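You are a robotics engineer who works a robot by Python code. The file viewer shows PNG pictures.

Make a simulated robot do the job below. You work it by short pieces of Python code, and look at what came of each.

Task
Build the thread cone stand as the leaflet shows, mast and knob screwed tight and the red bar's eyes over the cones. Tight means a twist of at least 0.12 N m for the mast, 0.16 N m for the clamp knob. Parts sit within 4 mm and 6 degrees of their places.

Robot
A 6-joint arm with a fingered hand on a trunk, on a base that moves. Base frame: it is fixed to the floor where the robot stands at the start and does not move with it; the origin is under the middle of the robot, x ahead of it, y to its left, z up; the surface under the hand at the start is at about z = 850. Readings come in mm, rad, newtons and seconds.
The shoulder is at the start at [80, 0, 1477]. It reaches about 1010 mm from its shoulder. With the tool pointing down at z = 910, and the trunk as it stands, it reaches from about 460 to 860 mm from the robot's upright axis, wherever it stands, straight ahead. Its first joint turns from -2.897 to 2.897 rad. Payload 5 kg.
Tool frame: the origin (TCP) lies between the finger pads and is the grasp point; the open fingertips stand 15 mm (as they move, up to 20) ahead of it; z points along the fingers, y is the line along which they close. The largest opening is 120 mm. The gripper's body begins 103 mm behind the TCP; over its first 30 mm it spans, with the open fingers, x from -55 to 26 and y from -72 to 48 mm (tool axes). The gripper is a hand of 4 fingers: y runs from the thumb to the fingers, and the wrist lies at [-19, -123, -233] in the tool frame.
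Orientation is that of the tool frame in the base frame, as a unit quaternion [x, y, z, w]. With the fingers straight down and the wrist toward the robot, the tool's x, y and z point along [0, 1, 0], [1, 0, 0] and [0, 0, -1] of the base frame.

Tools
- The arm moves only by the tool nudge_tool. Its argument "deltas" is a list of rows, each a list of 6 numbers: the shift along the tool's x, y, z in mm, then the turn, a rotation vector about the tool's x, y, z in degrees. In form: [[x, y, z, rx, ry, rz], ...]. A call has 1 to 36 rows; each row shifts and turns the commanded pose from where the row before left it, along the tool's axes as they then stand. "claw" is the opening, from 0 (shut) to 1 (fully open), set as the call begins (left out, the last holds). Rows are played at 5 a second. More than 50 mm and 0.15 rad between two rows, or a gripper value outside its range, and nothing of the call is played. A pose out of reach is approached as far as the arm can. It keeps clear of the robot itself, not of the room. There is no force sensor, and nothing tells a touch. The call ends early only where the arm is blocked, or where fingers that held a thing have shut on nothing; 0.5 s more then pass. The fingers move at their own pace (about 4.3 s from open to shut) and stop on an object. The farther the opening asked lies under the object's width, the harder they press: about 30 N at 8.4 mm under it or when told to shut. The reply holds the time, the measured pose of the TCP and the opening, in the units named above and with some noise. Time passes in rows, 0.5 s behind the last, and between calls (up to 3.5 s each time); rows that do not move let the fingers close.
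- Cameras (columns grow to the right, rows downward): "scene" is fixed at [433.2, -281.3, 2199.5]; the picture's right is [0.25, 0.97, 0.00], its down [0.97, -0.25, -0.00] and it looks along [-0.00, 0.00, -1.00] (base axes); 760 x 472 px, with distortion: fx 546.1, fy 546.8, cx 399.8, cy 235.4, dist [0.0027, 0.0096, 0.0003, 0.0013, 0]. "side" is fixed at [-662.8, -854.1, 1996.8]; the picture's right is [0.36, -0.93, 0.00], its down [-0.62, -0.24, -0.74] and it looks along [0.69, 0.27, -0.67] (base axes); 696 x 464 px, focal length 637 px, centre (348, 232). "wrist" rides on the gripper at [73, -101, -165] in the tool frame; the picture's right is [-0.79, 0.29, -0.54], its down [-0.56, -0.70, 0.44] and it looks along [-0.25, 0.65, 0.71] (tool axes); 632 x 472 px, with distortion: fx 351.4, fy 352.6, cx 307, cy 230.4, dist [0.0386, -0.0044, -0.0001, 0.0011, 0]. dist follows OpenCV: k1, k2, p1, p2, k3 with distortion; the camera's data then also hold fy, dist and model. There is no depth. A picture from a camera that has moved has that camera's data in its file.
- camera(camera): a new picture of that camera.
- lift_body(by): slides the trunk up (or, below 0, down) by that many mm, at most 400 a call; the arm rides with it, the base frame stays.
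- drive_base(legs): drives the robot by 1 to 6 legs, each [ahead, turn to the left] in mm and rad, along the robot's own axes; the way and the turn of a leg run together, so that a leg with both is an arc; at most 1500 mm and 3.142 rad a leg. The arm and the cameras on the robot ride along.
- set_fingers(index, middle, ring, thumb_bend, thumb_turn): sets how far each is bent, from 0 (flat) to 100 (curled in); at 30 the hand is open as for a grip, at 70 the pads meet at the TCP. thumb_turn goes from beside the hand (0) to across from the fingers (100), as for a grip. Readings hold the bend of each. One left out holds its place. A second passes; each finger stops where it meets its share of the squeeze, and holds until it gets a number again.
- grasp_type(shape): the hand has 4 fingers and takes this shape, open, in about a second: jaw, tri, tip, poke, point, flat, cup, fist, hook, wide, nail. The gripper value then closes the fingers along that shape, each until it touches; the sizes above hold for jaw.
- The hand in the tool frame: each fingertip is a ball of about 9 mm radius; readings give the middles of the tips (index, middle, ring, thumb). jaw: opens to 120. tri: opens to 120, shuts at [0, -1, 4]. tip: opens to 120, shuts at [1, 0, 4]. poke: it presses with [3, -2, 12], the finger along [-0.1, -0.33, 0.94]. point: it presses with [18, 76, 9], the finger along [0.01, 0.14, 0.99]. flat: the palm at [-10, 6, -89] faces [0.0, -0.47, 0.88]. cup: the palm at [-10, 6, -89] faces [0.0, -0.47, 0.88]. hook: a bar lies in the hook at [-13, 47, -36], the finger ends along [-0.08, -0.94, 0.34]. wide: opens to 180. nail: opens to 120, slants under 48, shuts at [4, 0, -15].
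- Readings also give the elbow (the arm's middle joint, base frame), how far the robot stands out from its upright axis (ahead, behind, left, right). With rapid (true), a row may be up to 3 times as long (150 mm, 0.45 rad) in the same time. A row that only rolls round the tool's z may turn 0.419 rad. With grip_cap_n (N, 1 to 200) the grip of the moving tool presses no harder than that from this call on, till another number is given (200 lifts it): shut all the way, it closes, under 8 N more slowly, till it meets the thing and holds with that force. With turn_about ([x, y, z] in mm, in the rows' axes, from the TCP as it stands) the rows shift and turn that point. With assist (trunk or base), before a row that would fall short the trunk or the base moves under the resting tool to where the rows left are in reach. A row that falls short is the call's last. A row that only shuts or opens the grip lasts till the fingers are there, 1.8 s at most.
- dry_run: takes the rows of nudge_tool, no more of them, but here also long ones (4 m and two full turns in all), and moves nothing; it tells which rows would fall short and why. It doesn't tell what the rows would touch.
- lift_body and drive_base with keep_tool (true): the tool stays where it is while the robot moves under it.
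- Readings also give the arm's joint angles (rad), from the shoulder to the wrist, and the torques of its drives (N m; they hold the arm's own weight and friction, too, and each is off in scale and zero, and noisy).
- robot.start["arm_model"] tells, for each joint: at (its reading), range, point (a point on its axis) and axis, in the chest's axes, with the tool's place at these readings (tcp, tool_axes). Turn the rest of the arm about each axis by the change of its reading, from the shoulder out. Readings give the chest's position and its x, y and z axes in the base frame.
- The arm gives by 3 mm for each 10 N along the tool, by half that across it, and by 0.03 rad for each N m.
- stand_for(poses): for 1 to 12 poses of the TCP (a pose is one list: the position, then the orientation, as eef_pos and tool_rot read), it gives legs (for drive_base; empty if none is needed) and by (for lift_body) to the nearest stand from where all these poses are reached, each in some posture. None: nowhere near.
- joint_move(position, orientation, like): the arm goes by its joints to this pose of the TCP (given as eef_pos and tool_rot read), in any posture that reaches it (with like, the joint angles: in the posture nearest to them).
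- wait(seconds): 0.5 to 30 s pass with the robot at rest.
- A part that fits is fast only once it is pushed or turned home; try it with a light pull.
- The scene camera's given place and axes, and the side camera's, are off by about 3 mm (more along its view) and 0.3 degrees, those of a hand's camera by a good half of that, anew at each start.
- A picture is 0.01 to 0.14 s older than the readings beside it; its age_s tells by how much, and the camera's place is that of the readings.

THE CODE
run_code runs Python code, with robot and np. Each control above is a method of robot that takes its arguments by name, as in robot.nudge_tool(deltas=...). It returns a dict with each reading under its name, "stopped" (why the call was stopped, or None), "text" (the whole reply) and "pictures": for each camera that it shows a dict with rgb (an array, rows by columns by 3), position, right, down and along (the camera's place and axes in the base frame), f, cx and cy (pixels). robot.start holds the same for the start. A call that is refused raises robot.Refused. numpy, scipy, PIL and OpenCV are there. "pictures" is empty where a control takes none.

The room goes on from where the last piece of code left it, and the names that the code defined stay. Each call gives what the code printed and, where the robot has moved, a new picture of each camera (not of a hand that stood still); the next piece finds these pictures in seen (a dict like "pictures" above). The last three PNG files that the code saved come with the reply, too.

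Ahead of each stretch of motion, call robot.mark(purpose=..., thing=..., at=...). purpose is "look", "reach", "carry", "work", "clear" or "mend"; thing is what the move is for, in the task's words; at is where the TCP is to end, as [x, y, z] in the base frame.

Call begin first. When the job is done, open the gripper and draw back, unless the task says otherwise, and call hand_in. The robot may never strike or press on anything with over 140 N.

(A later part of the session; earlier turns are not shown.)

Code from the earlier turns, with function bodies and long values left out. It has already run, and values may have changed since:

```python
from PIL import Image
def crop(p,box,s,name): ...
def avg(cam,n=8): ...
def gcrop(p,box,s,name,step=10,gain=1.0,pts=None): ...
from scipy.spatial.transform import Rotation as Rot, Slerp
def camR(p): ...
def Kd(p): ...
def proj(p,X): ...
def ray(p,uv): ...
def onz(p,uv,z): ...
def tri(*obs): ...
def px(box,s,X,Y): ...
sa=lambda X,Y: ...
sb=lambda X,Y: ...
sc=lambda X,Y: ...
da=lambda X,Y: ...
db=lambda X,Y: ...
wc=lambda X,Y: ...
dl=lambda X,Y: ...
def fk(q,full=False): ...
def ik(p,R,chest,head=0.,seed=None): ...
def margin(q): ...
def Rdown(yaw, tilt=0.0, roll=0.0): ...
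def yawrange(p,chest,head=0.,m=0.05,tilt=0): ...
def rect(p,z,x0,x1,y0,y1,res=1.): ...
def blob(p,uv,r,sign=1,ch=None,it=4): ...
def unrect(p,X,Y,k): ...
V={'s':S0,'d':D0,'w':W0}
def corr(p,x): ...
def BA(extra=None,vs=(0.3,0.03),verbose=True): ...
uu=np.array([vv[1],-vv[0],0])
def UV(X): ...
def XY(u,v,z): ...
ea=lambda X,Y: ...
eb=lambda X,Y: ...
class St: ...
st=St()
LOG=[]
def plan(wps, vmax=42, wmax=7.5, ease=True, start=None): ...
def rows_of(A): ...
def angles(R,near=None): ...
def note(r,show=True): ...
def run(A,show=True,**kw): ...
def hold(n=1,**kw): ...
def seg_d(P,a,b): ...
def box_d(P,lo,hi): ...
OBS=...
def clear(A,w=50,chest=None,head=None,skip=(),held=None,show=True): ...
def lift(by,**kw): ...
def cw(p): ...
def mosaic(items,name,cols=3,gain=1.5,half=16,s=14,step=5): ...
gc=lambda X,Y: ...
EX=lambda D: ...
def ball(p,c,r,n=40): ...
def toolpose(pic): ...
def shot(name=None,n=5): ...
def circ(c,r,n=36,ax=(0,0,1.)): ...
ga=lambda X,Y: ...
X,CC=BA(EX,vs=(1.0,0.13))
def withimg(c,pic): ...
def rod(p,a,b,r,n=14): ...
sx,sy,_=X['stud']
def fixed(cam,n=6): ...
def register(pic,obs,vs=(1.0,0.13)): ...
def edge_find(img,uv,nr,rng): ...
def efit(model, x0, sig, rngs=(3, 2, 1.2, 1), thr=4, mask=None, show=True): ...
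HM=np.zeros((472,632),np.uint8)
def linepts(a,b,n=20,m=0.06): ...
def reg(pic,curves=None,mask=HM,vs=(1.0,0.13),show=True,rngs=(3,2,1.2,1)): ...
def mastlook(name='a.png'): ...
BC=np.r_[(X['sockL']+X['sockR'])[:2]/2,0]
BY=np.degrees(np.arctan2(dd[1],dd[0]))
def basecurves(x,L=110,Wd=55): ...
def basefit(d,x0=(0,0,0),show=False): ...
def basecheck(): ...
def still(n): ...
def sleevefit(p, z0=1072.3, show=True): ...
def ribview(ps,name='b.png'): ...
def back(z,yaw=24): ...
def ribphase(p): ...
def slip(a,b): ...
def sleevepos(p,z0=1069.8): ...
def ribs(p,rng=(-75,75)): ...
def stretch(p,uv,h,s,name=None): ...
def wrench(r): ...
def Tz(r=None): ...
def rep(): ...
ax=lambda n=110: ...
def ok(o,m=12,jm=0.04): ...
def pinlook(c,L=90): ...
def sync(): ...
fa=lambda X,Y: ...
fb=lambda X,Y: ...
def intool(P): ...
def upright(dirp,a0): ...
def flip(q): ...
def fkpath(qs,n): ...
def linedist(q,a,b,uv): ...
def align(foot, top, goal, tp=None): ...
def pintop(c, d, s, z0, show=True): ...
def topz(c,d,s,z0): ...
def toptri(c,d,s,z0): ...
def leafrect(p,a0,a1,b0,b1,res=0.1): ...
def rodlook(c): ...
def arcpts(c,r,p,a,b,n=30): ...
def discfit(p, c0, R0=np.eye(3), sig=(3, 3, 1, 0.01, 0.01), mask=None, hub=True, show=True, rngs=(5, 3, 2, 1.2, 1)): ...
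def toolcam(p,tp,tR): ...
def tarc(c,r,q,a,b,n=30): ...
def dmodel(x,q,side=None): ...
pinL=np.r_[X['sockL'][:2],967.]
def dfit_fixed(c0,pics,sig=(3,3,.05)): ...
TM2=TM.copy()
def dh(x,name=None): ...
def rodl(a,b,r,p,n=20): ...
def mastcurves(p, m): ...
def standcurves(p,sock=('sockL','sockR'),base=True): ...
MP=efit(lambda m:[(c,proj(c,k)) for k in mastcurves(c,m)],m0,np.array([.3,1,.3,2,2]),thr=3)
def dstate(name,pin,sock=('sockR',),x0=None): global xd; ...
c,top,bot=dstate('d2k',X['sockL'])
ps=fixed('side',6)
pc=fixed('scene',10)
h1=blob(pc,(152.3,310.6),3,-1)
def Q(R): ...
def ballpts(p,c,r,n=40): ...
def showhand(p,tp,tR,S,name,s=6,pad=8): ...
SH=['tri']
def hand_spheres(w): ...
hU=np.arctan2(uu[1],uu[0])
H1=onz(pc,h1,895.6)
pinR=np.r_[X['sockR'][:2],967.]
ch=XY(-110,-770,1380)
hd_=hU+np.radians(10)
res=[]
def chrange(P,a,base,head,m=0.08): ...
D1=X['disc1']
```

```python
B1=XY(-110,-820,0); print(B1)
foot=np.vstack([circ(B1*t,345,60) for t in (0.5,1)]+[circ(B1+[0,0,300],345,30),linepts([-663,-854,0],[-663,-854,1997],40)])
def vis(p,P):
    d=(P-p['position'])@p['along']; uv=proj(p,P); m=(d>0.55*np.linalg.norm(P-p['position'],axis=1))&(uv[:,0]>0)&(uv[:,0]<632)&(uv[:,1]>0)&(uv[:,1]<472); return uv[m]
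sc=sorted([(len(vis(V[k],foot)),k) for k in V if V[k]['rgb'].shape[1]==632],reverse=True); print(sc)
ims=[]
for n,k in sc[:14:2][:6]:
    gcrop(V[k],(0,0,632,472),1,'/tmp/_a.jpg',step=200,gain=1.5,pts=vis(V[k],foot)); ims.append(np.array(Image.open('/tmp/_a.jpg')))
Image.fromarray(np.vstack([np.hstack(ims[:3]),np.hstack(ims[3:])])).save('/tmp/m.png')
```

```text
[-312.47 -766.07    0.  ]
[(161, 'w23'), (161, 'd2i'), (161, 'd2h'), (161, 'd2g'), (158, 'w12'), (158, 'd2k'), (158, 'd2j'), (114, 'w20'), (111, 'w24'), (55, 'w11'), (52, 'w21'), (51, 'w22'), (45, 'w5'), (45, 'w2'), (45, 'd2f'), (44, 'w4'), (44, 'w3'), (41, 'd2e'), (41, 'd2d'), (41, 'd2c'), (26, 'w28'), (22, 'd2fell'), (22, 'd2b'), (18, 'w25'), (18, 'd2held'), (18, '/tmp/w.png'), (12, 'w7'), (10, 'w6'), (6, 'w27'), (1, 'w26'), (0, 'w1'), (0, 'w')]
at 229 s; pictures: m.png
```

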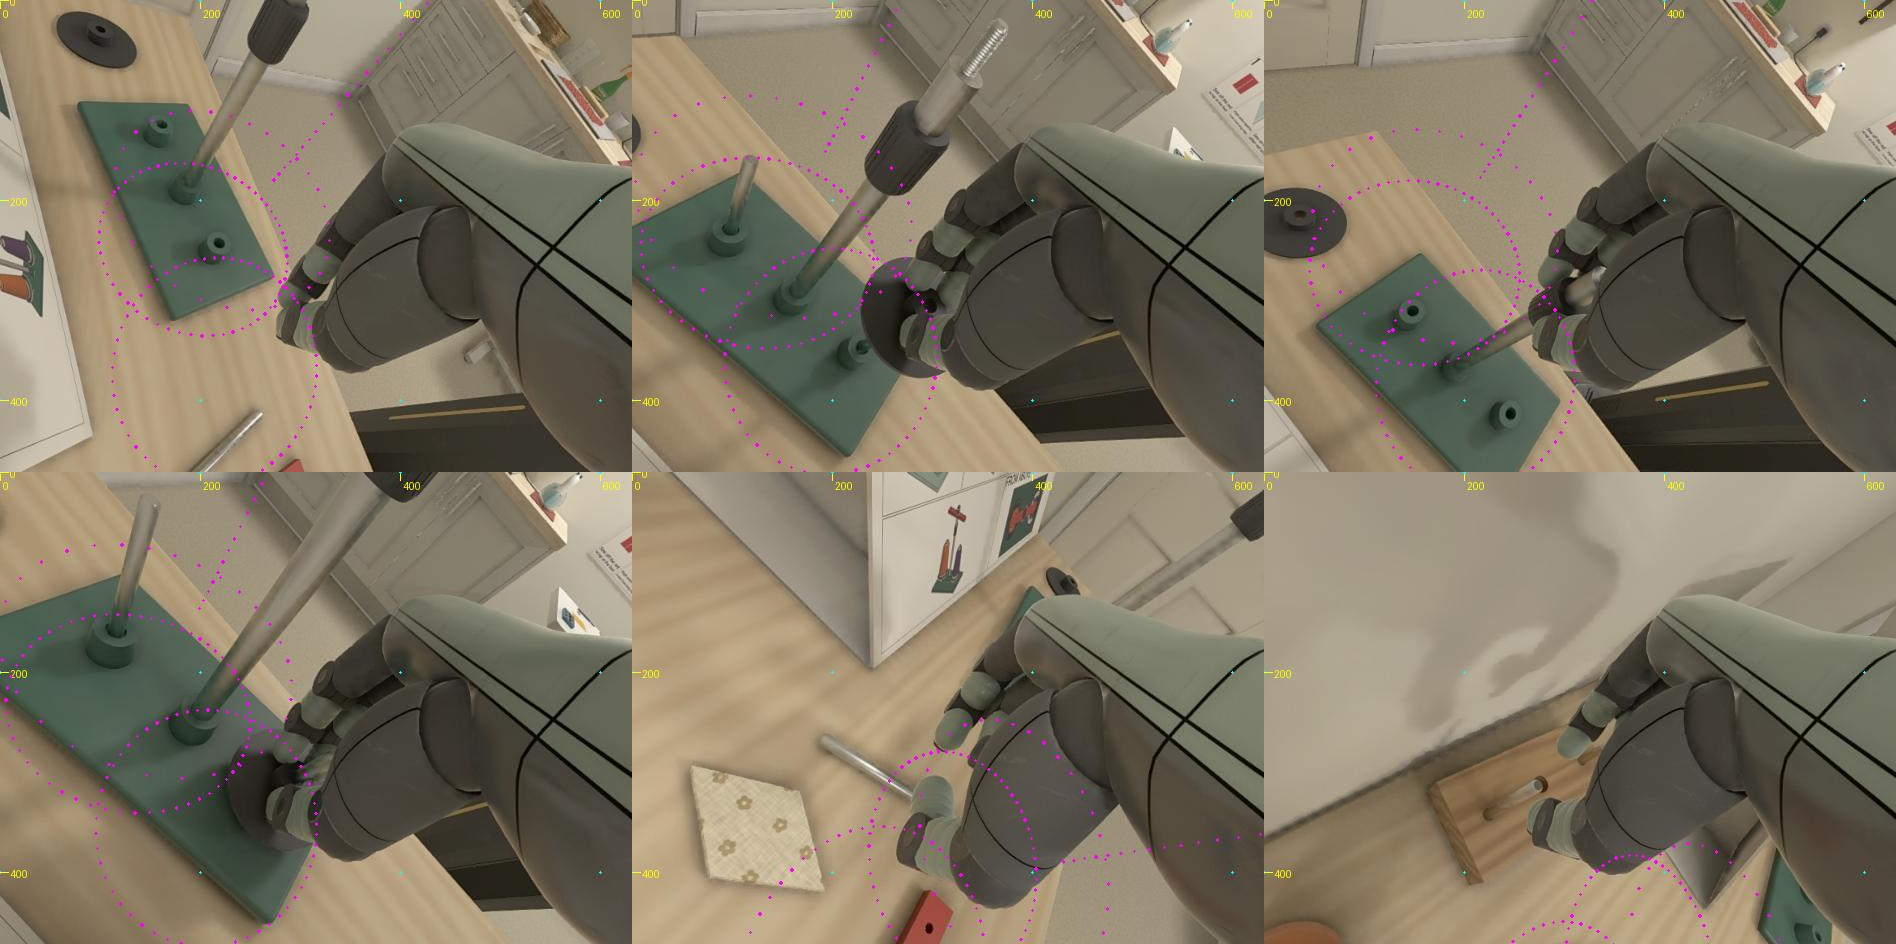

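```python
b0=np.array(st.last['robot x, y, heading']); print(b0)
hB=hU+np.radians(10)
def relpose(P,a,bfrom,bto):
    R=Rot.from_euler('z',bto[2]-bfrom[2]).as_matrix(); return R@(np.array(P)-[bfrom[0],bfrom[1],0])+[bto[0],bto[1],0],np.array(a,float)+[np.degrees(bto[2]-bfrom[2]),0,0]
b1=np.r_[B1[:2],hB]
Pd,ad=relpose(np.r_[D1[:2],1146]+8*uu,(-14,-6,0),b1,b0); print(Pd,ad,chrange(Pd,ad,np.zeros(3),0.))
robot.mark(purpose='clear',thing='first disc',at=Pd.round(0).tolist())
run(still(1)+[0,0,1.2,0,0,0],claw=0.33,show=False); hold(2)
c,top,bot=dstate('d2l',X['sockL'],x0=np.array([-1,0,4,1.3,-0.3]))
```

```text
[ 3.5   -1.     0.004]
[ 479.72   -1.62 1146.  ] [-9.221 -6.     0.   ] None
t 230.7 stop None pos [186.5, -544.7, 900.8] err [-1.6  1.2  0.2] ang [-176.1   -1.3    0.3] w 43.1 bend [56.0, 57.0, 96.0, 55.0, 100.0] chest [0.2, -0.3, 1551.5] 
   tips [[11.3, 30.6, 5.2], [-11.0, 28.2, 3.8], [-32.4, -9.6, -65.9], [0.3, -32.3, 3.6]] tq [0.25, 21.47, -0.75, 8.44, -1.89, -0.49, -0.1]
tool [ 190.7 -545.4  900.2] [-175.94   -1.29    0.22] off [ 2.7  0.5 -0.3]
fit [-1.26  0.4   3.4   6.76  0.1 ] sd [0.15 0.18 0.45 0.39 0.47] n 112 med 0.28
fit [ 0.1  -0.99  1.18  0.07 -0.03  0.11] sd [0.28 0.3  0.25 0.11 0.08 0.08] n 108 med 0.1
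   tool [ 189.14 -545.97  899.88] [-175.97   -1.35    0.34]
top [ 0.53 -0.13 14.23] bot [ 1.95 -0.14 -0.71]
at 231 s; pictures: scene, wrist, side, w.png
```

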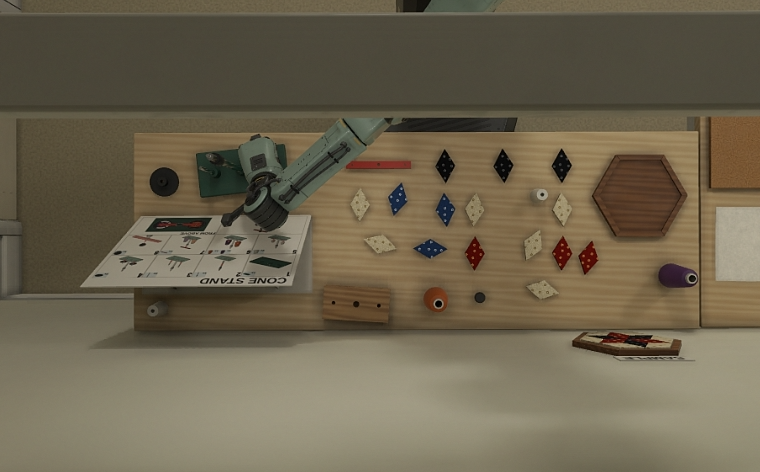

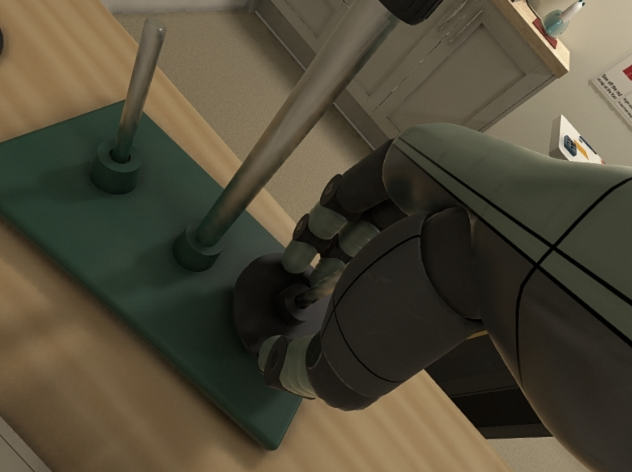

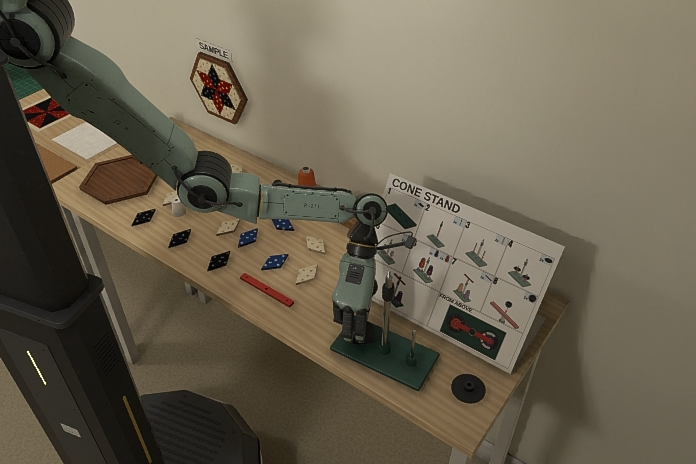

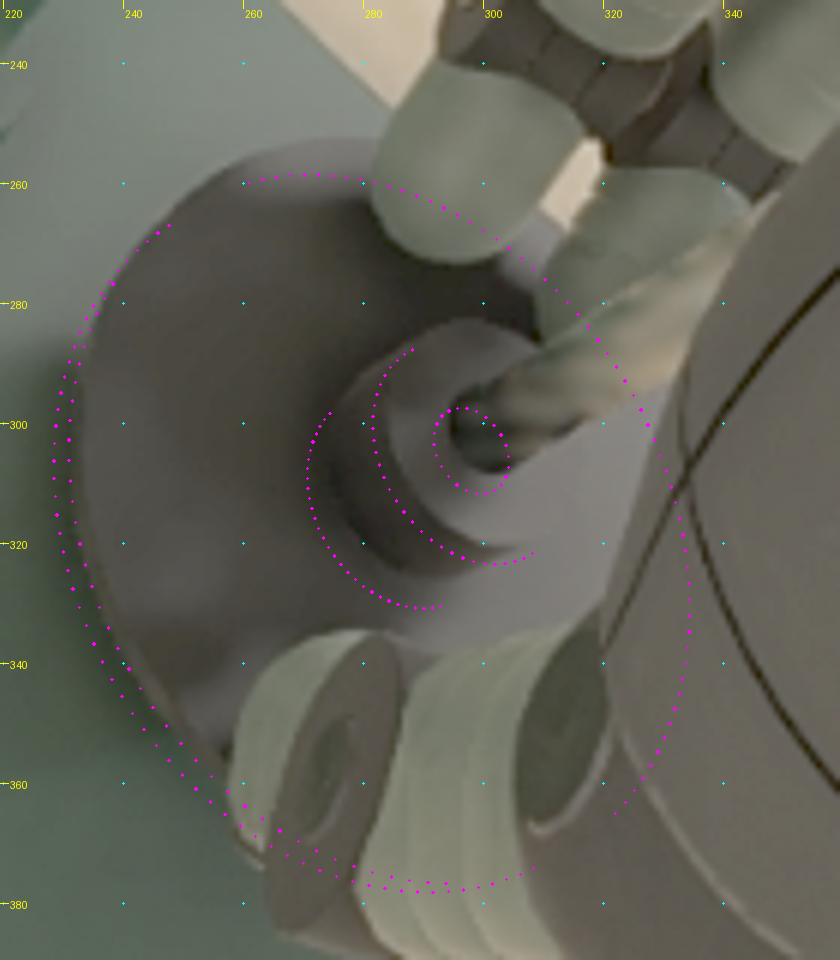

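```python
q=toolcam(c,c['tp'],c['tR'])
x=efit(lambda x:dmodel(x,q)[1:],np.array([-1,1.1,1.0,1.35,-0.3]),np.array([3,3,2,.3,.3]),mask=TM2,rngs=(2,1.2,1),thr=1.5)
print((c['tp']+c['tR']@x[:3]-X['sockL']).round(2))
gcrop(c,(220,230,360,390),6,'/tmp/w.png',step=20,gain=2.2,pts=np.vstack([m[1] for m in dmodel(x,q)]))
for r_ in (0,20,40):
    for ti in (-12,-6,0,6,12):
        Pd,ad=relpose(np.r_[D1[:2],1144]+r_*uu,(-14,ti,0),b1,b0); q_,_=ik(Pd,Rdown(*ad),st.chest); print(r_,ti,q_.round(2),margin(q_).min().round(2))
```

```text
fit [-1.13  1.87  0.93  1.2  -0.64] sd [0.1  0.18 0.35 0.21 0.21] n 121 med 0.15
[-0.87 -0.35 16.73]
0 -12 [-0.03 -0.23  0.    2.54 -0.15 -1.46  0.15] 0.03
0 -6 [-0.02 -0.14  0.    2.52 -0.12 -1.64  0.12] 0.04
0 0 [-0.   -0.05  0.    2.49 -0.1  -1.8   0.11] 0.08
0 6 [ 0.01  0.03  0.    2.44 -0.08 -1.94  0.1 ] 0.07
0 12 [ 0.02  0.1   0.    2.39 -0.06 -2.06  0.09] -0.05
20 -12 [-0.02 -0.18  0.    2.49 -0.14 -1.47  0.13] 0.07
20 -6 [-0.   -0.09  0.    2.47 -0.11 -1.64  0.11] 0.09
20 0 [ 0.01 -0.01  0.    2.44 -0.09 -1.79  0.1 ] 0.13
20 6 [ 0.02  0.07  0.    2.39 -0.08 -1.92  0.09] 0.08
20 12 [ 0.03  0.14  0.    2.33 -0.06 -2.04  0.09] -0.03
40 -12 [-0.   -0.13  0.    2.45 -0.12 -1.47  0.12] 0.12
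40 -6 [ 0.01 -0.04  0.    2.42 -0.1  -1.64  0.1 ] 0.14
40 0 [ 0.02  0.04  0.    2.39 -0.09 -1.78  0.09] 0.18
40 6 [ 0.03  0.11  0.    2.34 -0.07 -1.91  0.09] 0.1
40 12 [ 0.04  0.18  0.    2.27 -0.06 -2.02  0.08] -0.02
at 231 s; pictures: w.png
```

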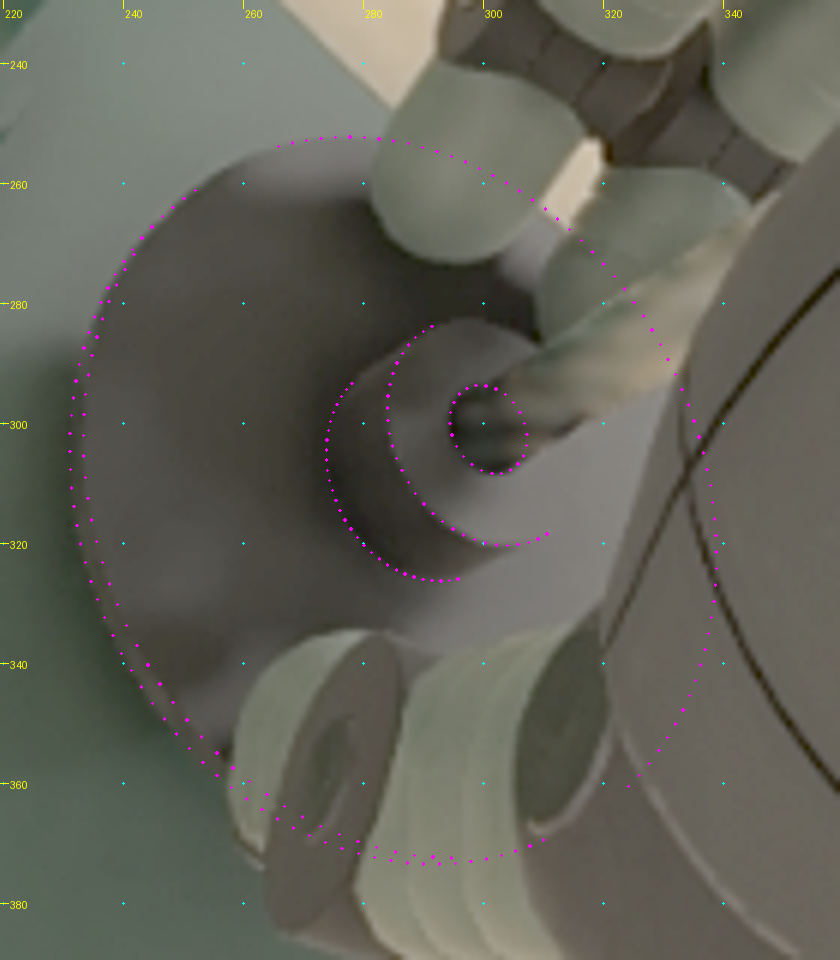

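```python
print(X.get('boss'), BC, BY)
cg=reg(V['d2g'],standcurves(cw(V['d2g'])),mask=None,show=False)
# learn base-edge / boss / socket foot models from the well registered view
def lowcurves(p,m,left=True):
    bc=basecurves(np.array([m[0],m[1],m[2]]),L=m[3],Wd=m[4])
    cv=[bc['near'],bc['right']]
    cv+=[arcpts(np.r_[X['sockR'][:2],m[5]],11,p,-80,80),arcpts(np.array([sx,sy,m[5]]),m[6],p,-80,80),arcpts(np.array([sx,sy,m[7]]),m[6],p,-80,80)]
    cv+=[circ(X['sockR'],11,48),arcpts(X['sockR'],5.1,p,-100,100,16),circ(np.r_[pinR[:2],m[8]],3,20)]+rodl(X['sockR']+[0,0,8],X['sockR']+[0,0,80],m[9],p)
    return cv
LM=efit(lambda m:[(cg,proj(cg,k)) for k in lowcurves(cg,m)],np.array([0,0,0,110,55,860.2,12,878,967,3.9]),np.array([.3,.3,.2,1,1,1,1,2,.5,.3]),mask=HM,thr=3)
for nm in ('d2j','d2k','d2l'):
    p0=cw(V[nm]); cc=reg(V[nm],lowcurves(p0,LM)+mastcurves(p0,MP)[:2],mask=HM)
print((cc['tp']+cc['tR']@x[:3]-X['sockL']).round(2))
gcrop(cc,(60,0,360,390),3,'/tmp/w.png',step=20,gain=2,pts=np.vstack([proj(cc,k) for k in lowcurves(cc,LM)+rodl(X['sockL'],pinL,LM[9],cc)+[circ(X['sockL']+[0,0,15],11.07),circ(X['sockL']+[0,0,3],35.86,60)]]))
ps=fixed('side',10)
gcrop(ps,(335,305,395,355),16,'/tmp/s.png',gain=2,pts=np.vstack([proj(ps,circ(X['sockL']+[0,0,dz],35.86,60)) for dz in (0,3)]))
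```

```text
None [ 178.248 -608.994    0.   ] 81.34621565745145
fit [  0.03   0.02   0.07 109.72  54.66 857.3   12.35 883.5  967.24   3.99] sd [0.29 0.29 0.09 0.3  0.3  0.21 0.1  0.36 0.11 0.05] n 226 med 0.15
fit [ 0.25 -0.72  1.96  0.04 -0.09 -0.01] sd [0.15 0.14 0.13 0.04 0.04 0.04] n 258 med 0.13
   tool [ 188.23 -544.94  902.33] [-176.12   -1.34    0.37]
fit [ 0.71 -1.09  1.36  0.08 -0.08  0.07] sd [0.16 0.15 0.15 0.04 0.04 0.04] n 255 med 0.13
   tool [ 188.07 -546.37  901.18] [-176.14   -1.27    0.51]
fit [ 0.48 -1.32  1.39 -0.01 -0.16  0.1 ] sd [0.15 0.14 0.14 0.04 0.04 0.04] n 252 med 0.15
   tool [ 189.01 -546.01  899.79] [-175.95   -1.22    0.39]
[-1.   -0.39 16.63]
at 231 s; pictures: w.png, s.png
```

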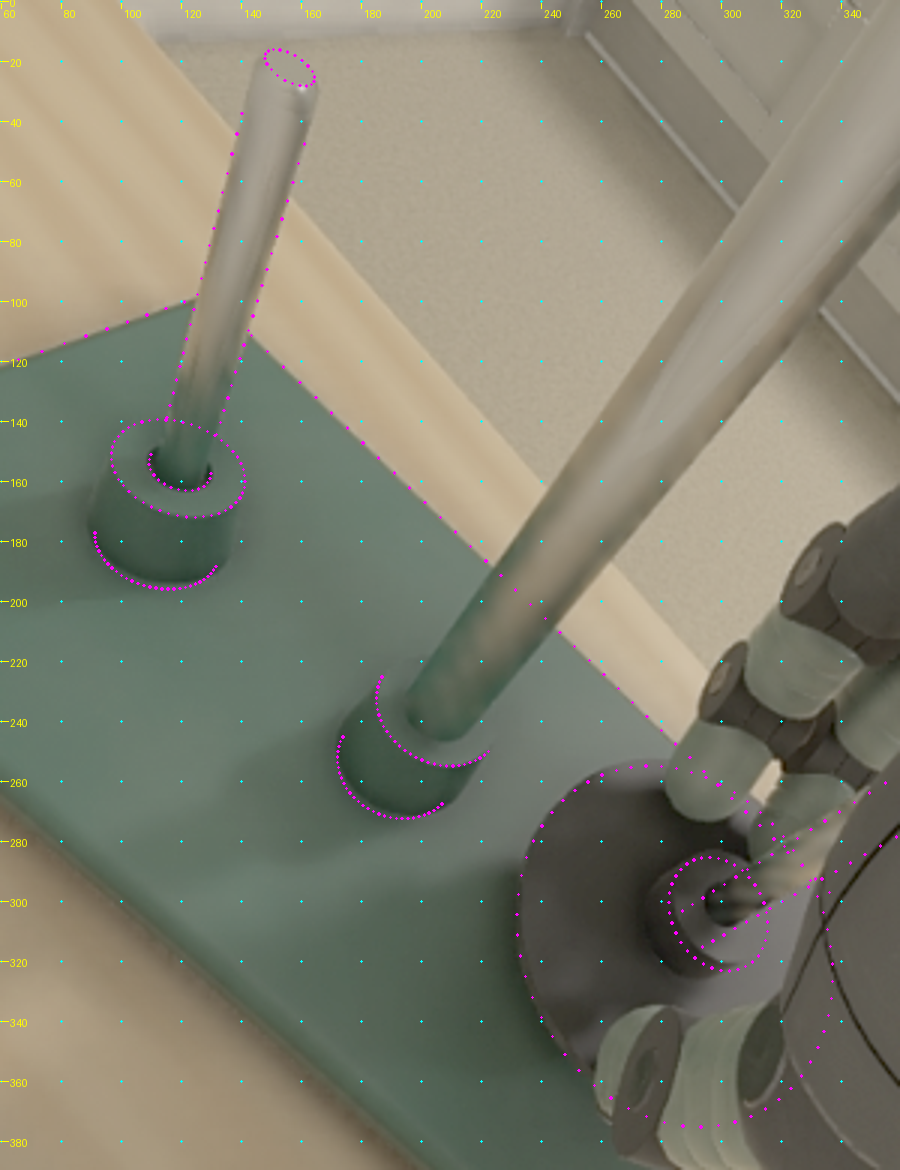

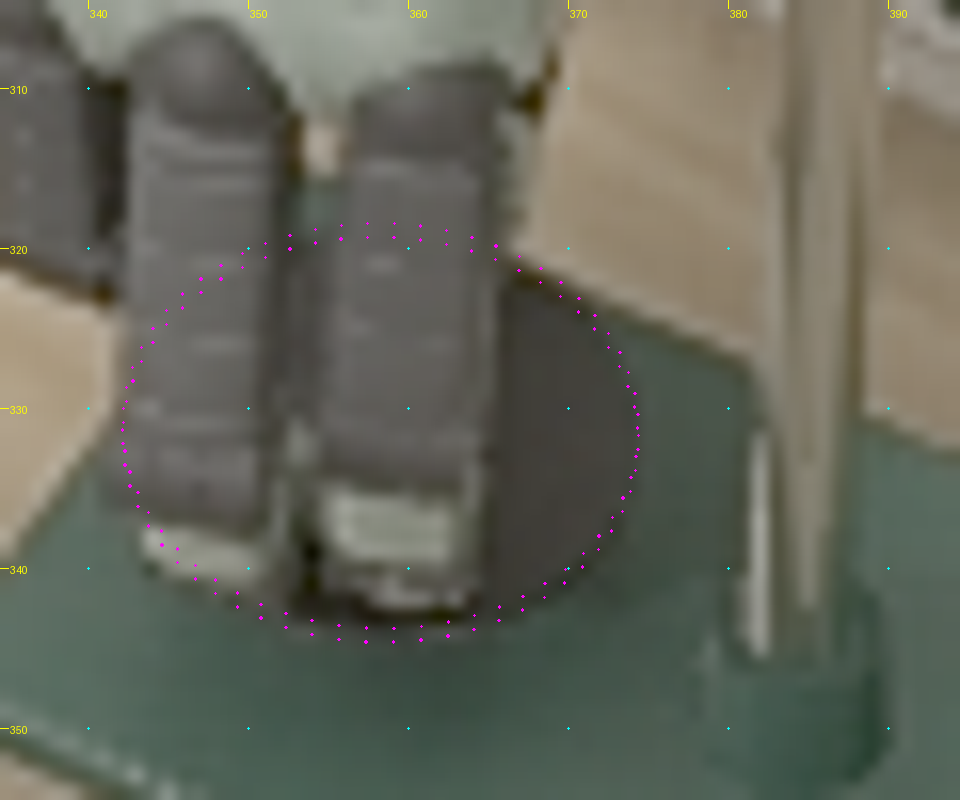

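```python
Pd,ad=relpose(np.r_[D1[:2],1145]+20*uu,(-14,-1.5,0),b1,b0)
A=plan([(st.p+[0,0,88],st.a),(XY(340,-430,1012),(-158,-1.5,0)),(XY(400,-300,1055),(-112,-1.5,0)),(XY(465,-90,1115),(-55,-1.5,0)),(Pd,ad)],vmax=46,wmax=8.2)
o=clear(A,42); print([ (a.round(0), margin(ik(a[:3],Rdown(*a[3:]),st.chest)[0]).min().round(2)) for a in A[::3]])
print(robot.dry_run(deltas=rows_of(A))['text'])
```

```text
24 rows {'jm': (0.09, 2, 4), 'table': (58.12, 0, 0), 'mast': (25.72, 1, 12), 'sleeve': (20.46, 1, 12), 'pin1': (16.86, 0, 3), 'stud': (33.23, 1, 12)}
[(array([ 188., -546.,  923., -176.,   -1.,    0.]), np.float64(0.27)), (array([ 211., -515., 1007., -164.,   -1.,    0.]), np.float64(0.1)), (array([ 257., -458., 1030., -139.,   -2.,    0.]), np.float64(0.17)), (array([ 306., -399., 1052., -115.,   -2.,    0.]), np.float64(0.25)), (array([ 357., -327., 1078.,  -90.,   -2.,    0.]), np.float64(0.29)), (array([ 408., -245., 1105.,  -66.,   -2.,    0.]), np.float64(0.21)), (array([ 449., -151., 1125.,  -42.,   -2.,    0.]), np.float64(0.12)), (array([ 482.,  -43., 1141.,  -17.,   -2.,    0.]), np.float64(0.1))]
every row is in reach
fingertips at the last pose, as now bent (base frame): [[521.0, 4.0, 1142.0], [516.0, -18.0, 1143.0], [477.0, -33.0, 1214.0], [462.0, 2.0, 1142.0]]
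at 231 s; pictures: scene, wrist, side
```

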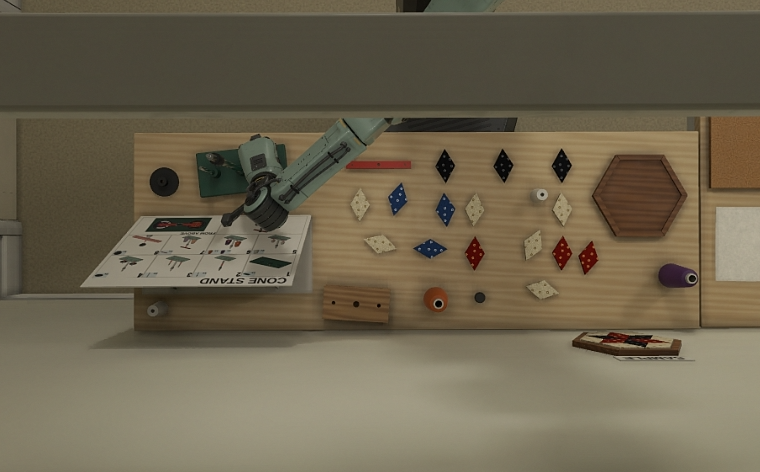

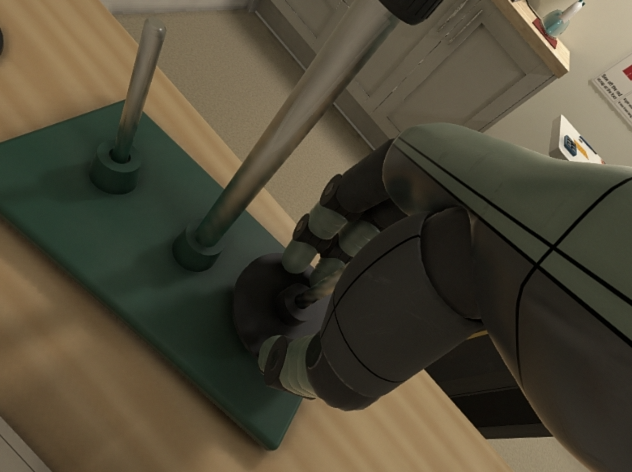

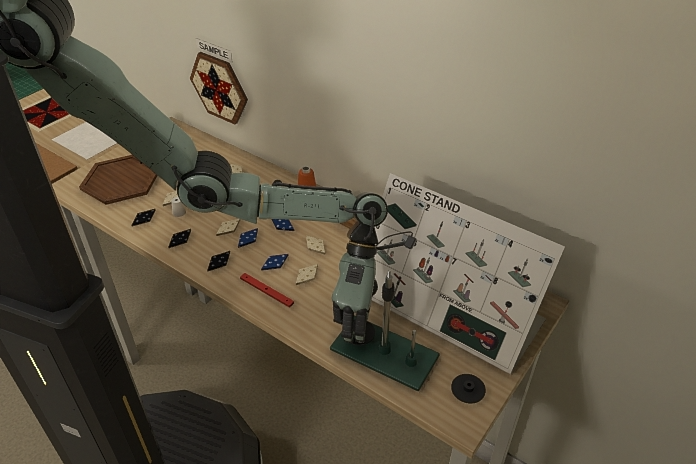

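```python
run(A)
ps=fixed('side',10)
gcrop(ps,(335,300,395,355),14,'/tmp/s.png',gain=2,pts=np.vstack([proj(ps,circ(X['sockL']+[0,0,dz],35.86,60)) for dz in (0,3)]+[proj(ps,circ(X['sockL']+[0,0,15],11,20)),proj(ps,circ(pinL,3,8))]))
gcrop(ps,(100,270,230,380),8,'/tmp/s1.png',gain=1.5)
gcrop(ps,(430,380,540,464),8,'/tmp/s2.png',gain=1.5,pts=np.vstack([proj(ps,linepts(XY(u_,v_,600),XY(u_,v_,820),20)) for u_,v_ in ((250,-750),(250,-790),(290,-790))]))
```

```text
t 236.2 stop None pos [492.2, -1.6, 1144.6] err [ 0.7  2.1 -0.4] ang [-9.2 -1.6 -0.4] w 40.3 bend [57.0, 57.0, 95.0, 57.0, 100.0] chest [-0.1, -0.1, 1551.5] 
   tips [[11.1, 28.6, 5.3], [-10.3, 29.0, 5.0], [-32.4, -9.6, -65.9], [0.4, -29.8, 2.3]] tq [-0.48, 10.66, -0.76, 8.95, -0.41, 1.34, -0.11]
at 236 s; pictures: scene, wrist, side, s.png, s1.png, s2.png
```

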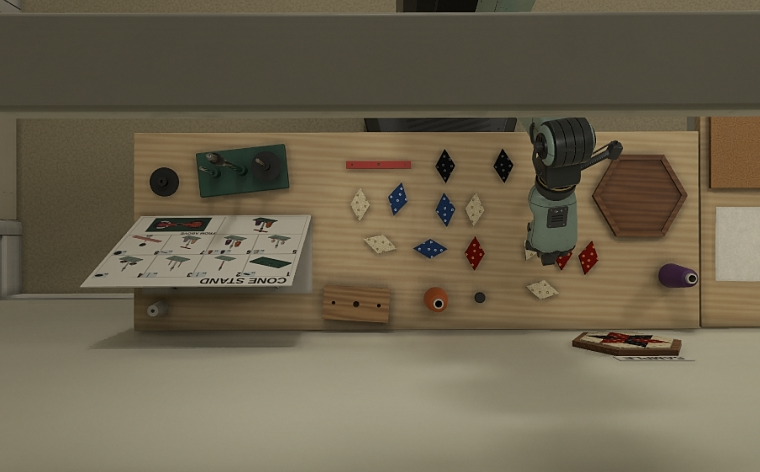

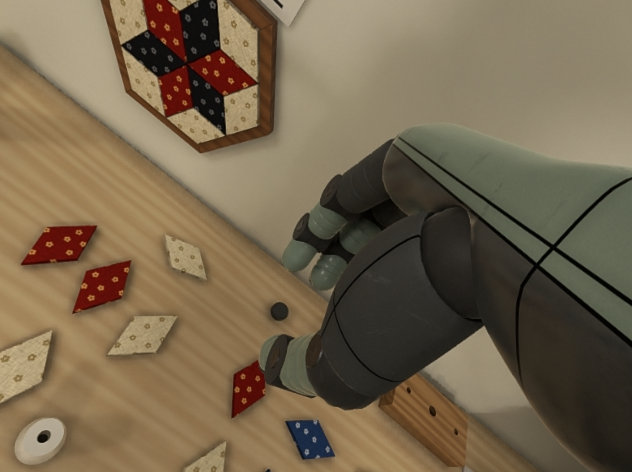

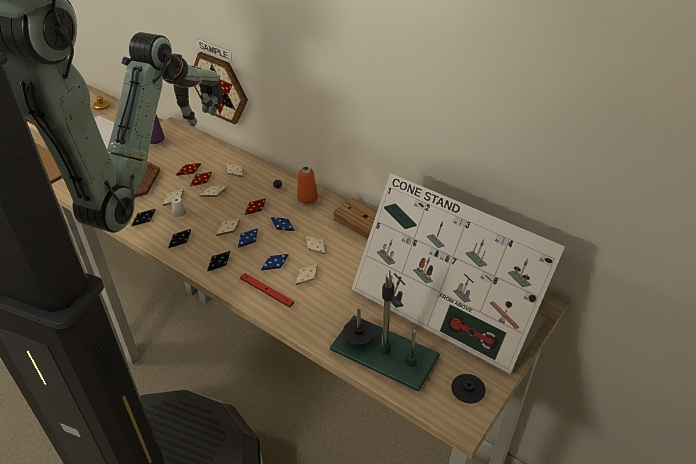

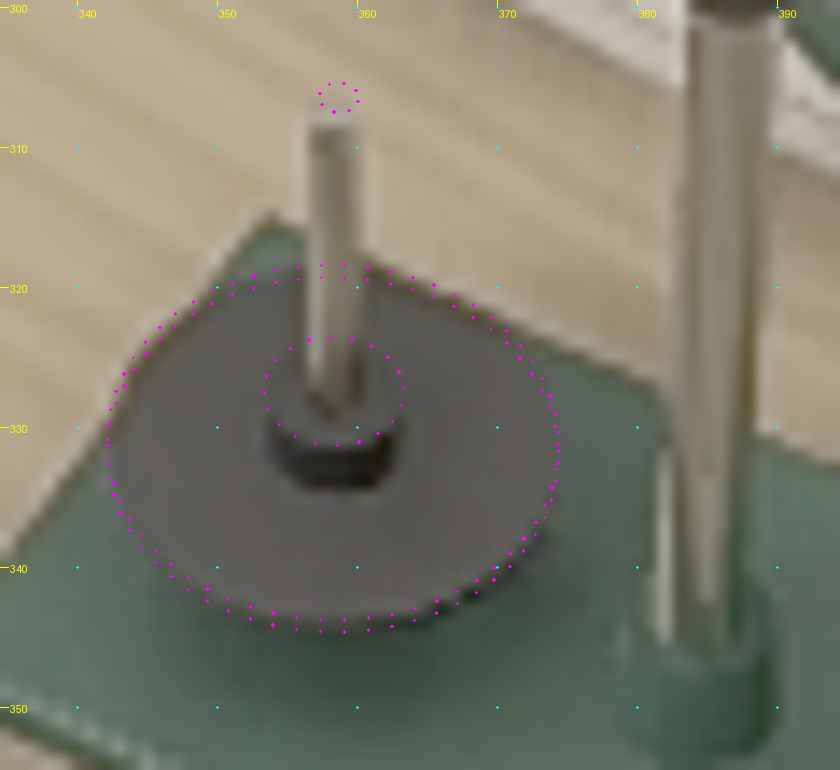

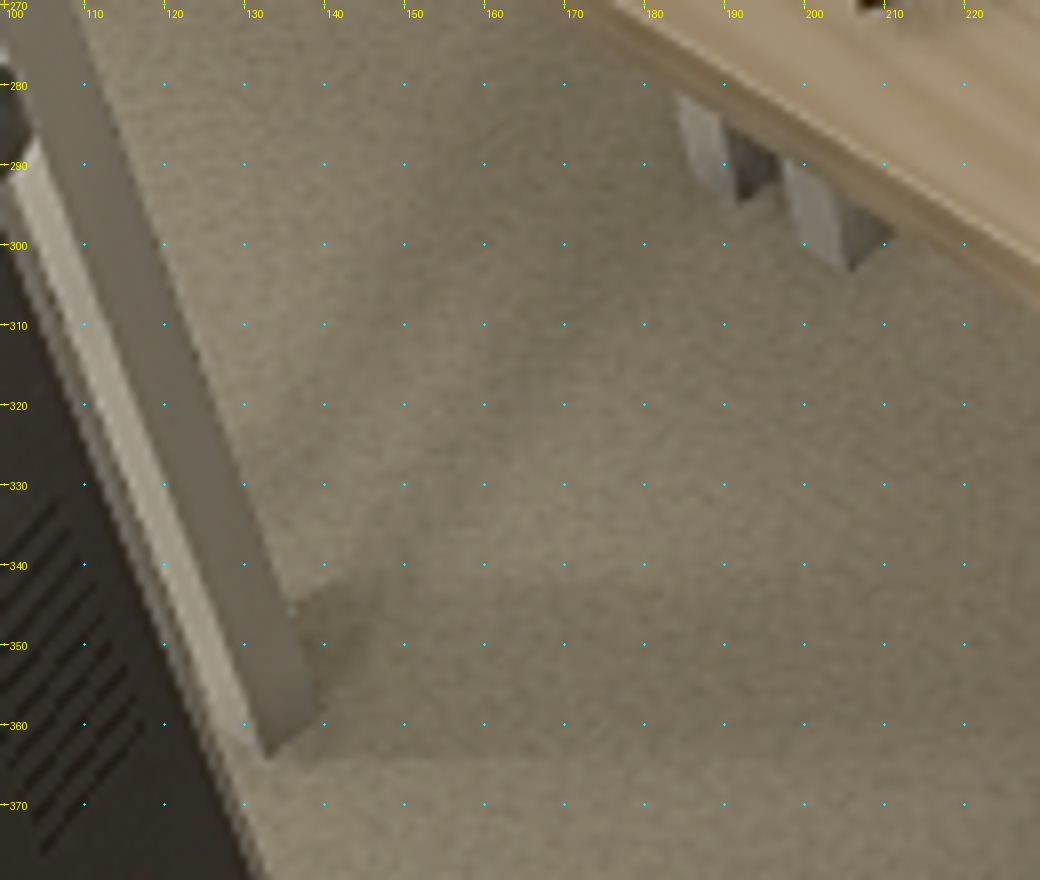

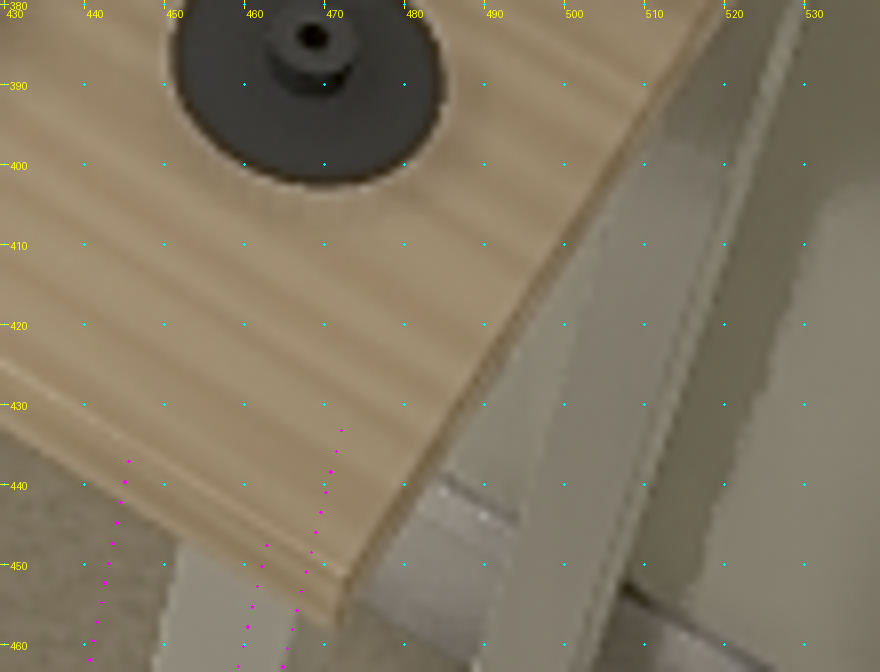

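```python
print([UV(onz(ps,u,0)).round(0) for u in [(133,364),(139,359.5),(205.5,303.5),(191.5,295)]])
for uv in [(451.7,448),(448.7,463),(466.6,456),(465,463),(503,463),(489.5,463),(506,463)]:
    o_,d_=ray(ps,uv); o_=UV(o_); d_=UV(d_)
    print(uv,[(u_,(o_+d_*(u_-o_[0])/d_[0])[1].round(0)) for u_ in (240,250,260,280,670,710)])
print(st.last['stands out'],st.last['robot x, y, heading'])
```

```text
[array([277., 529.,   0.]), array([304., 527.,   0.]), array([656., 527.,   0.]), array([656., 609.,   0.])]
(451.7, 448) [(240, np.float64(-771.0)), (250, np.float64(-767.0)), (260, np.float64(-764.0)), (280, np.float64(-757.0)), (670, np.float64(-627.0)), (710, np.float64(-614.0))]
(448.7, 463) [(240, np.float64(-771.0)), (250, np.float64(-768.0)), (260, np.float64(-764.0)), (280, np.float64(-758.0)), (670, np.float64(-628.0)), (710, np.float64(-614.0))]
(466.6, 456) [(240, np.float64(-804.0)), (250, np.float64(-801.0)), (260, np.float64(-799.0)), (280, np.float64(-793.0)), (670, np.float64(-682.0)), (710, np.float64(-671.0))]
(465, 463) [(240, np.float64(-805.0)), (250, np.float64(-802.0)), (260, np.float64(-799.0)), (280, np.float64(-793.0)), (670, np.float64(-683.0)), (710, np.float64(-671.0))]
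(503, 463) [(240, np.float64(-875.0)), (250, np.float64(-874.0)), (260, np.float64(-872.0)), (280, np.float64(-868.0)), (670, np.float64(-799.0)), (710, np.float64(-792.0))]
(489.5, 463) [(240, np.float64(-851.0)), (250, np.float64(-849.0)), (260, np.float64(-847.0)), (280, np.float64(-843.0)), (670, np.float64(-760.0)), (710, np.float64(-751.0))]
(506, 463) [(240, np.float64(-881.0)), (250, np.float64(-879.0)), (260, np.float64(-877.0)), (280, np.float64(-874.0)), (670, np.float64(-808.0)), (710, np.float64(-801.0))]
[564.0, 296.0, 338.0, 338.0] [3.5, -1.0, 0.004]
at 236 s; pictures: none, as the robot has not moved
```

```python
def drive(legs):
    bf=np.array(st.last['robot x, y, heading']); r=robot.drive_base(legs=[[float(a),float(b)] for a,b in legs]); bt=np.array(r['robot x, y, heading'])
    st.p,st.a=relpose(st.p,st.a,bf,bt); st.R=Rdown(*st.a); note(r); print('base',bt,UV(np.r_[bt[:2],0]).round(0),np.degrees(bt[2]-hU).round(1)); 
    if r['stopped']: print(r['text']); raise RuntimeError('stopped')
    return bt
robot.mark(purpose='reach',thing='second disc',at=(D1+[0,0,3]).round(0).tolist())
d=b0[:2]-b1[:2]; th=np.arctan2(d[1],d[0]); print(th,np.linalg.norm(d))
bt=drive([[0,th-b0[2]]])
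print(np.degrees(bt[2]-th))
```

```text
1.1791379897111085 827.7489952062691
t 239.9 stop None pos [192.9, 452.8, 1145.2] err [-5.2  5.8  0.2] ang [57.6 -1.7 -0.1] w 40.3 bend [57.0, 57.0, 95.0, 57.0, 100.0] chest [-0.2, 0.2, 1551.5] 
   tips [[11.1, 28.6, 5.3], [-10.3, 29.0, 5.0], [-32.4, -9.6, -65.9], [0.4, -29.8, 2.3]] tq [0.21, 10.31, -1.11, 9.46, -0.35, 1.53, -0.16]
base [ 2.1   -0.     1.167] [2. 1. 0.] 81.4
-0.6954555822197325
at 240 s; pictures: scene, wrist, side
```

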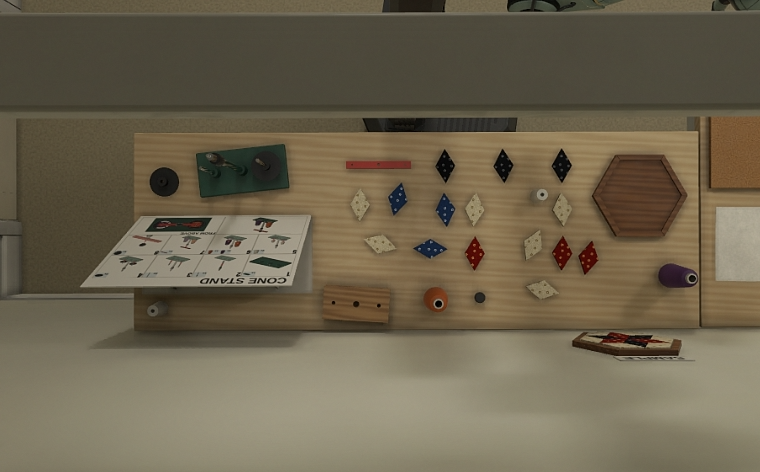

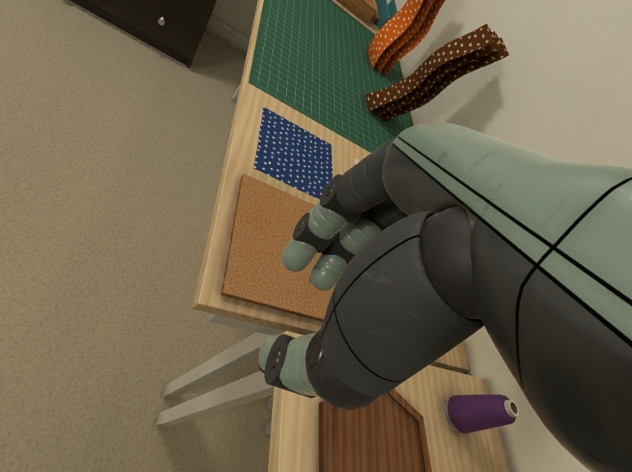

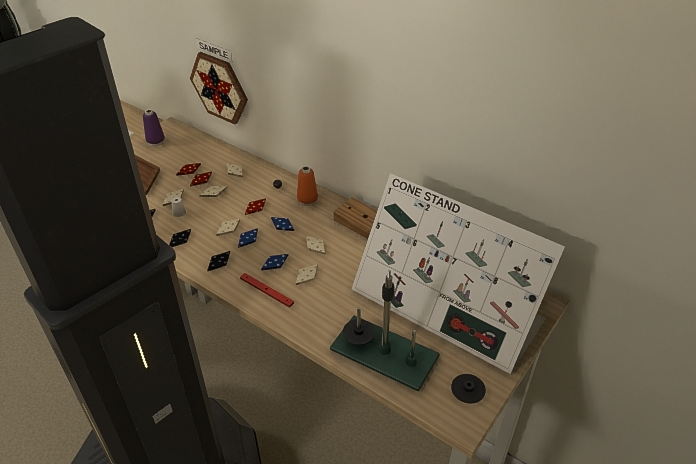

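```python
print(st.head,st.chest)
def bpose(): return np.r_[st.chest[:2],st.head]
st.p,st.a=relpose(Pd,ad,np.zeros(3),bpose()); st.R=Rdown(*st.a); print(st.p,st.a)
def drive(legs):
    bf=bpose(); r=robot.drive_base(legs=[[float(a),float(b)] for a,b in legs]); note(r,False); bt=bpose()
    st.p,st.a=relpose(st.p,st.a,bf,bt); st.R=Rdown(*st.a); LOG.pop(); note(r); print('base',bt,UV(np.r_[bt[:2],0]).round(0),np.degrees(bt[2]-hU).round(1),r['robot x, y, heading']); 
    if r['stopped']: print(r['text']); raise RuntimeError('stopped')
    return bt
d=bpose()[:2]-b1[:2]; th=np.arctan2(d[1],d[0]); e=th-st.head; print(np.degrees(e))
bt=drive([[-np.linalg.norm(d),2*e],[0,hB-(th+e)]])
```

```text
1.1721283630852661 [  -0.2    0.2 1551.5]
[ 193.983  451.779 1145.   ] [57.937 -1.5    0.   ]
0.6701414030600736
t 248.5 stop None pos [171.7, -822.5, 1145.6] err [0.6 0.4 0.6] ang [-13.8  -1.6  -0.1] w 40.3 bend [57.0, 57.0, 95.0, 57.0, 100.0] chest [-318.7, -781.4, 1552.5] 
   tips [[11.1, 28.6, 5.3], [-10.3, 29.0, 5.0], [-32.4, -9.6, -65.9], [0.4, -29.8, 2.3]] tq [-0.59, 10.33, -1.14, 8.94, -0.61, 1.45, -0.06]
base [-318.7   -781.4     -0.077] [-112. -836.    0.] 10.1 [-317.3, -783.5, -0.074]
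at 249 s; pictures: scene, wrist, side
```

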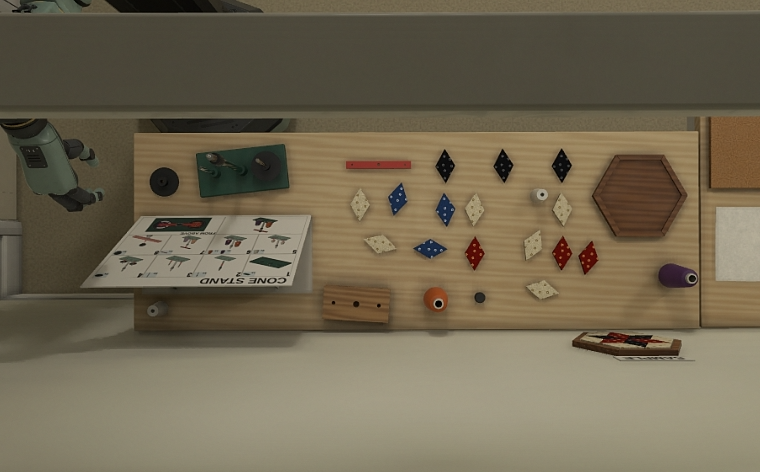

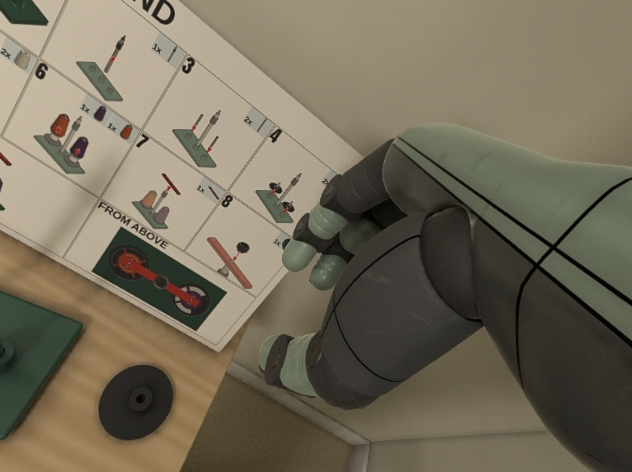

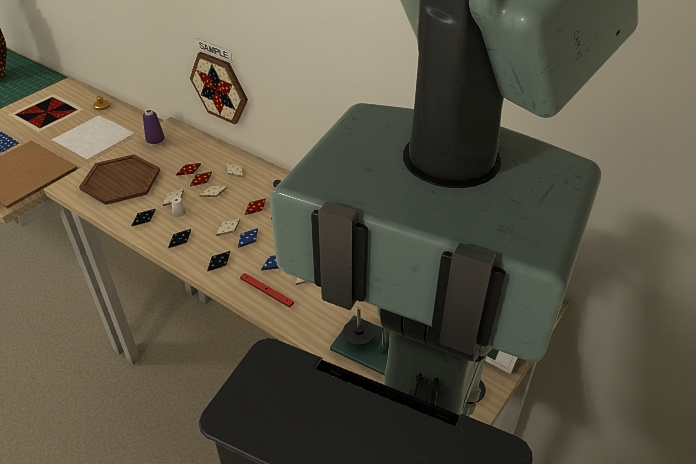

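```python
p=cw(shot('d1a',8)); q=toolcam(p,st.tp,st.tR); x0=np.r_[intool(D1),1.55,0.1]
x=efit(lambda x:dmodel(x,q),x0,np.array([5,5,1,.15,.15]),rngs=(5,3,2,1.2,1),thr=1.5); print(st.tp+st.tR@x[:3]-D1)
b_=st.chest; h_=st.head
print('disc1',chrange(D1+[0,0,3],(-14,-1.5,0),b_,h_),'pinD',chrange(np.r_[pinR[:2],993],(-12,-1.5,0),b_,h_))
for ti,yw in ((-4,78),(-7,76),(-7,80),(-10,75)):
    print(ti,yw,'pinH',chrange(np.r_[pinR[:2],1012],(-14,ti,-9),b_,h_),'H1',chrange(H1-[0,0,9],(yw,ti,-9),b_,h_)); clear([np.r_[H1-[0,0,9],yw,ti,-9]],44,chest=np.r_[b_[:2],1395])
```

```text
tool [ 171.1 -822.2 1145.4] [-13.81  -1.65  -0.19] off [0.  0.7 0.4]
fit [ 14.46 -29.18 277.59   1.56   0.1 ] sd [0.06 0.07 0.41 0.13 0.14] n 243 med 0.12
[-0.538  0.368  0.943]
disc1 (1290, 1560) pinD (1370, 1560)
-4 78 pinH (1400, 1560) H1 (1200, 1400)
1 rows {'jm': (0.39, 0, 2), 'wall': (10.6, 0, 9), 'table': (20.48, 0, 3), 'leaf': (40.19, 0, 28)}
-7 76 pinH (1380, 1560) H1 (1200, 1400)
1 rows {'jm': (0.4, 0, 2), 'wall': (9.9, 0, 9), 'table': (18.88, 0, 3), 'leaf': (49.0, 0, 28)}
-7 80 pinH (1380, 1560) H1 (1200, 1370)
1 rows {'jm': (-9.0, 0, 0), 'wall': (11.1, 0, 9), 'table': (18.88, 0, 3), 'leaf': (69.74, 0, 16)}
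-10 75 pinH (1360, 1560) H1 (1200, 1390)
1 rows {'jm': (0.35, 0, 2), 'wall': (9.65, 0, 9), 'table': (17.3, 0, 3), 'leaf': (57.61, 0, 28)}
at 249 s; pictures: none, as the robot has not moved
```

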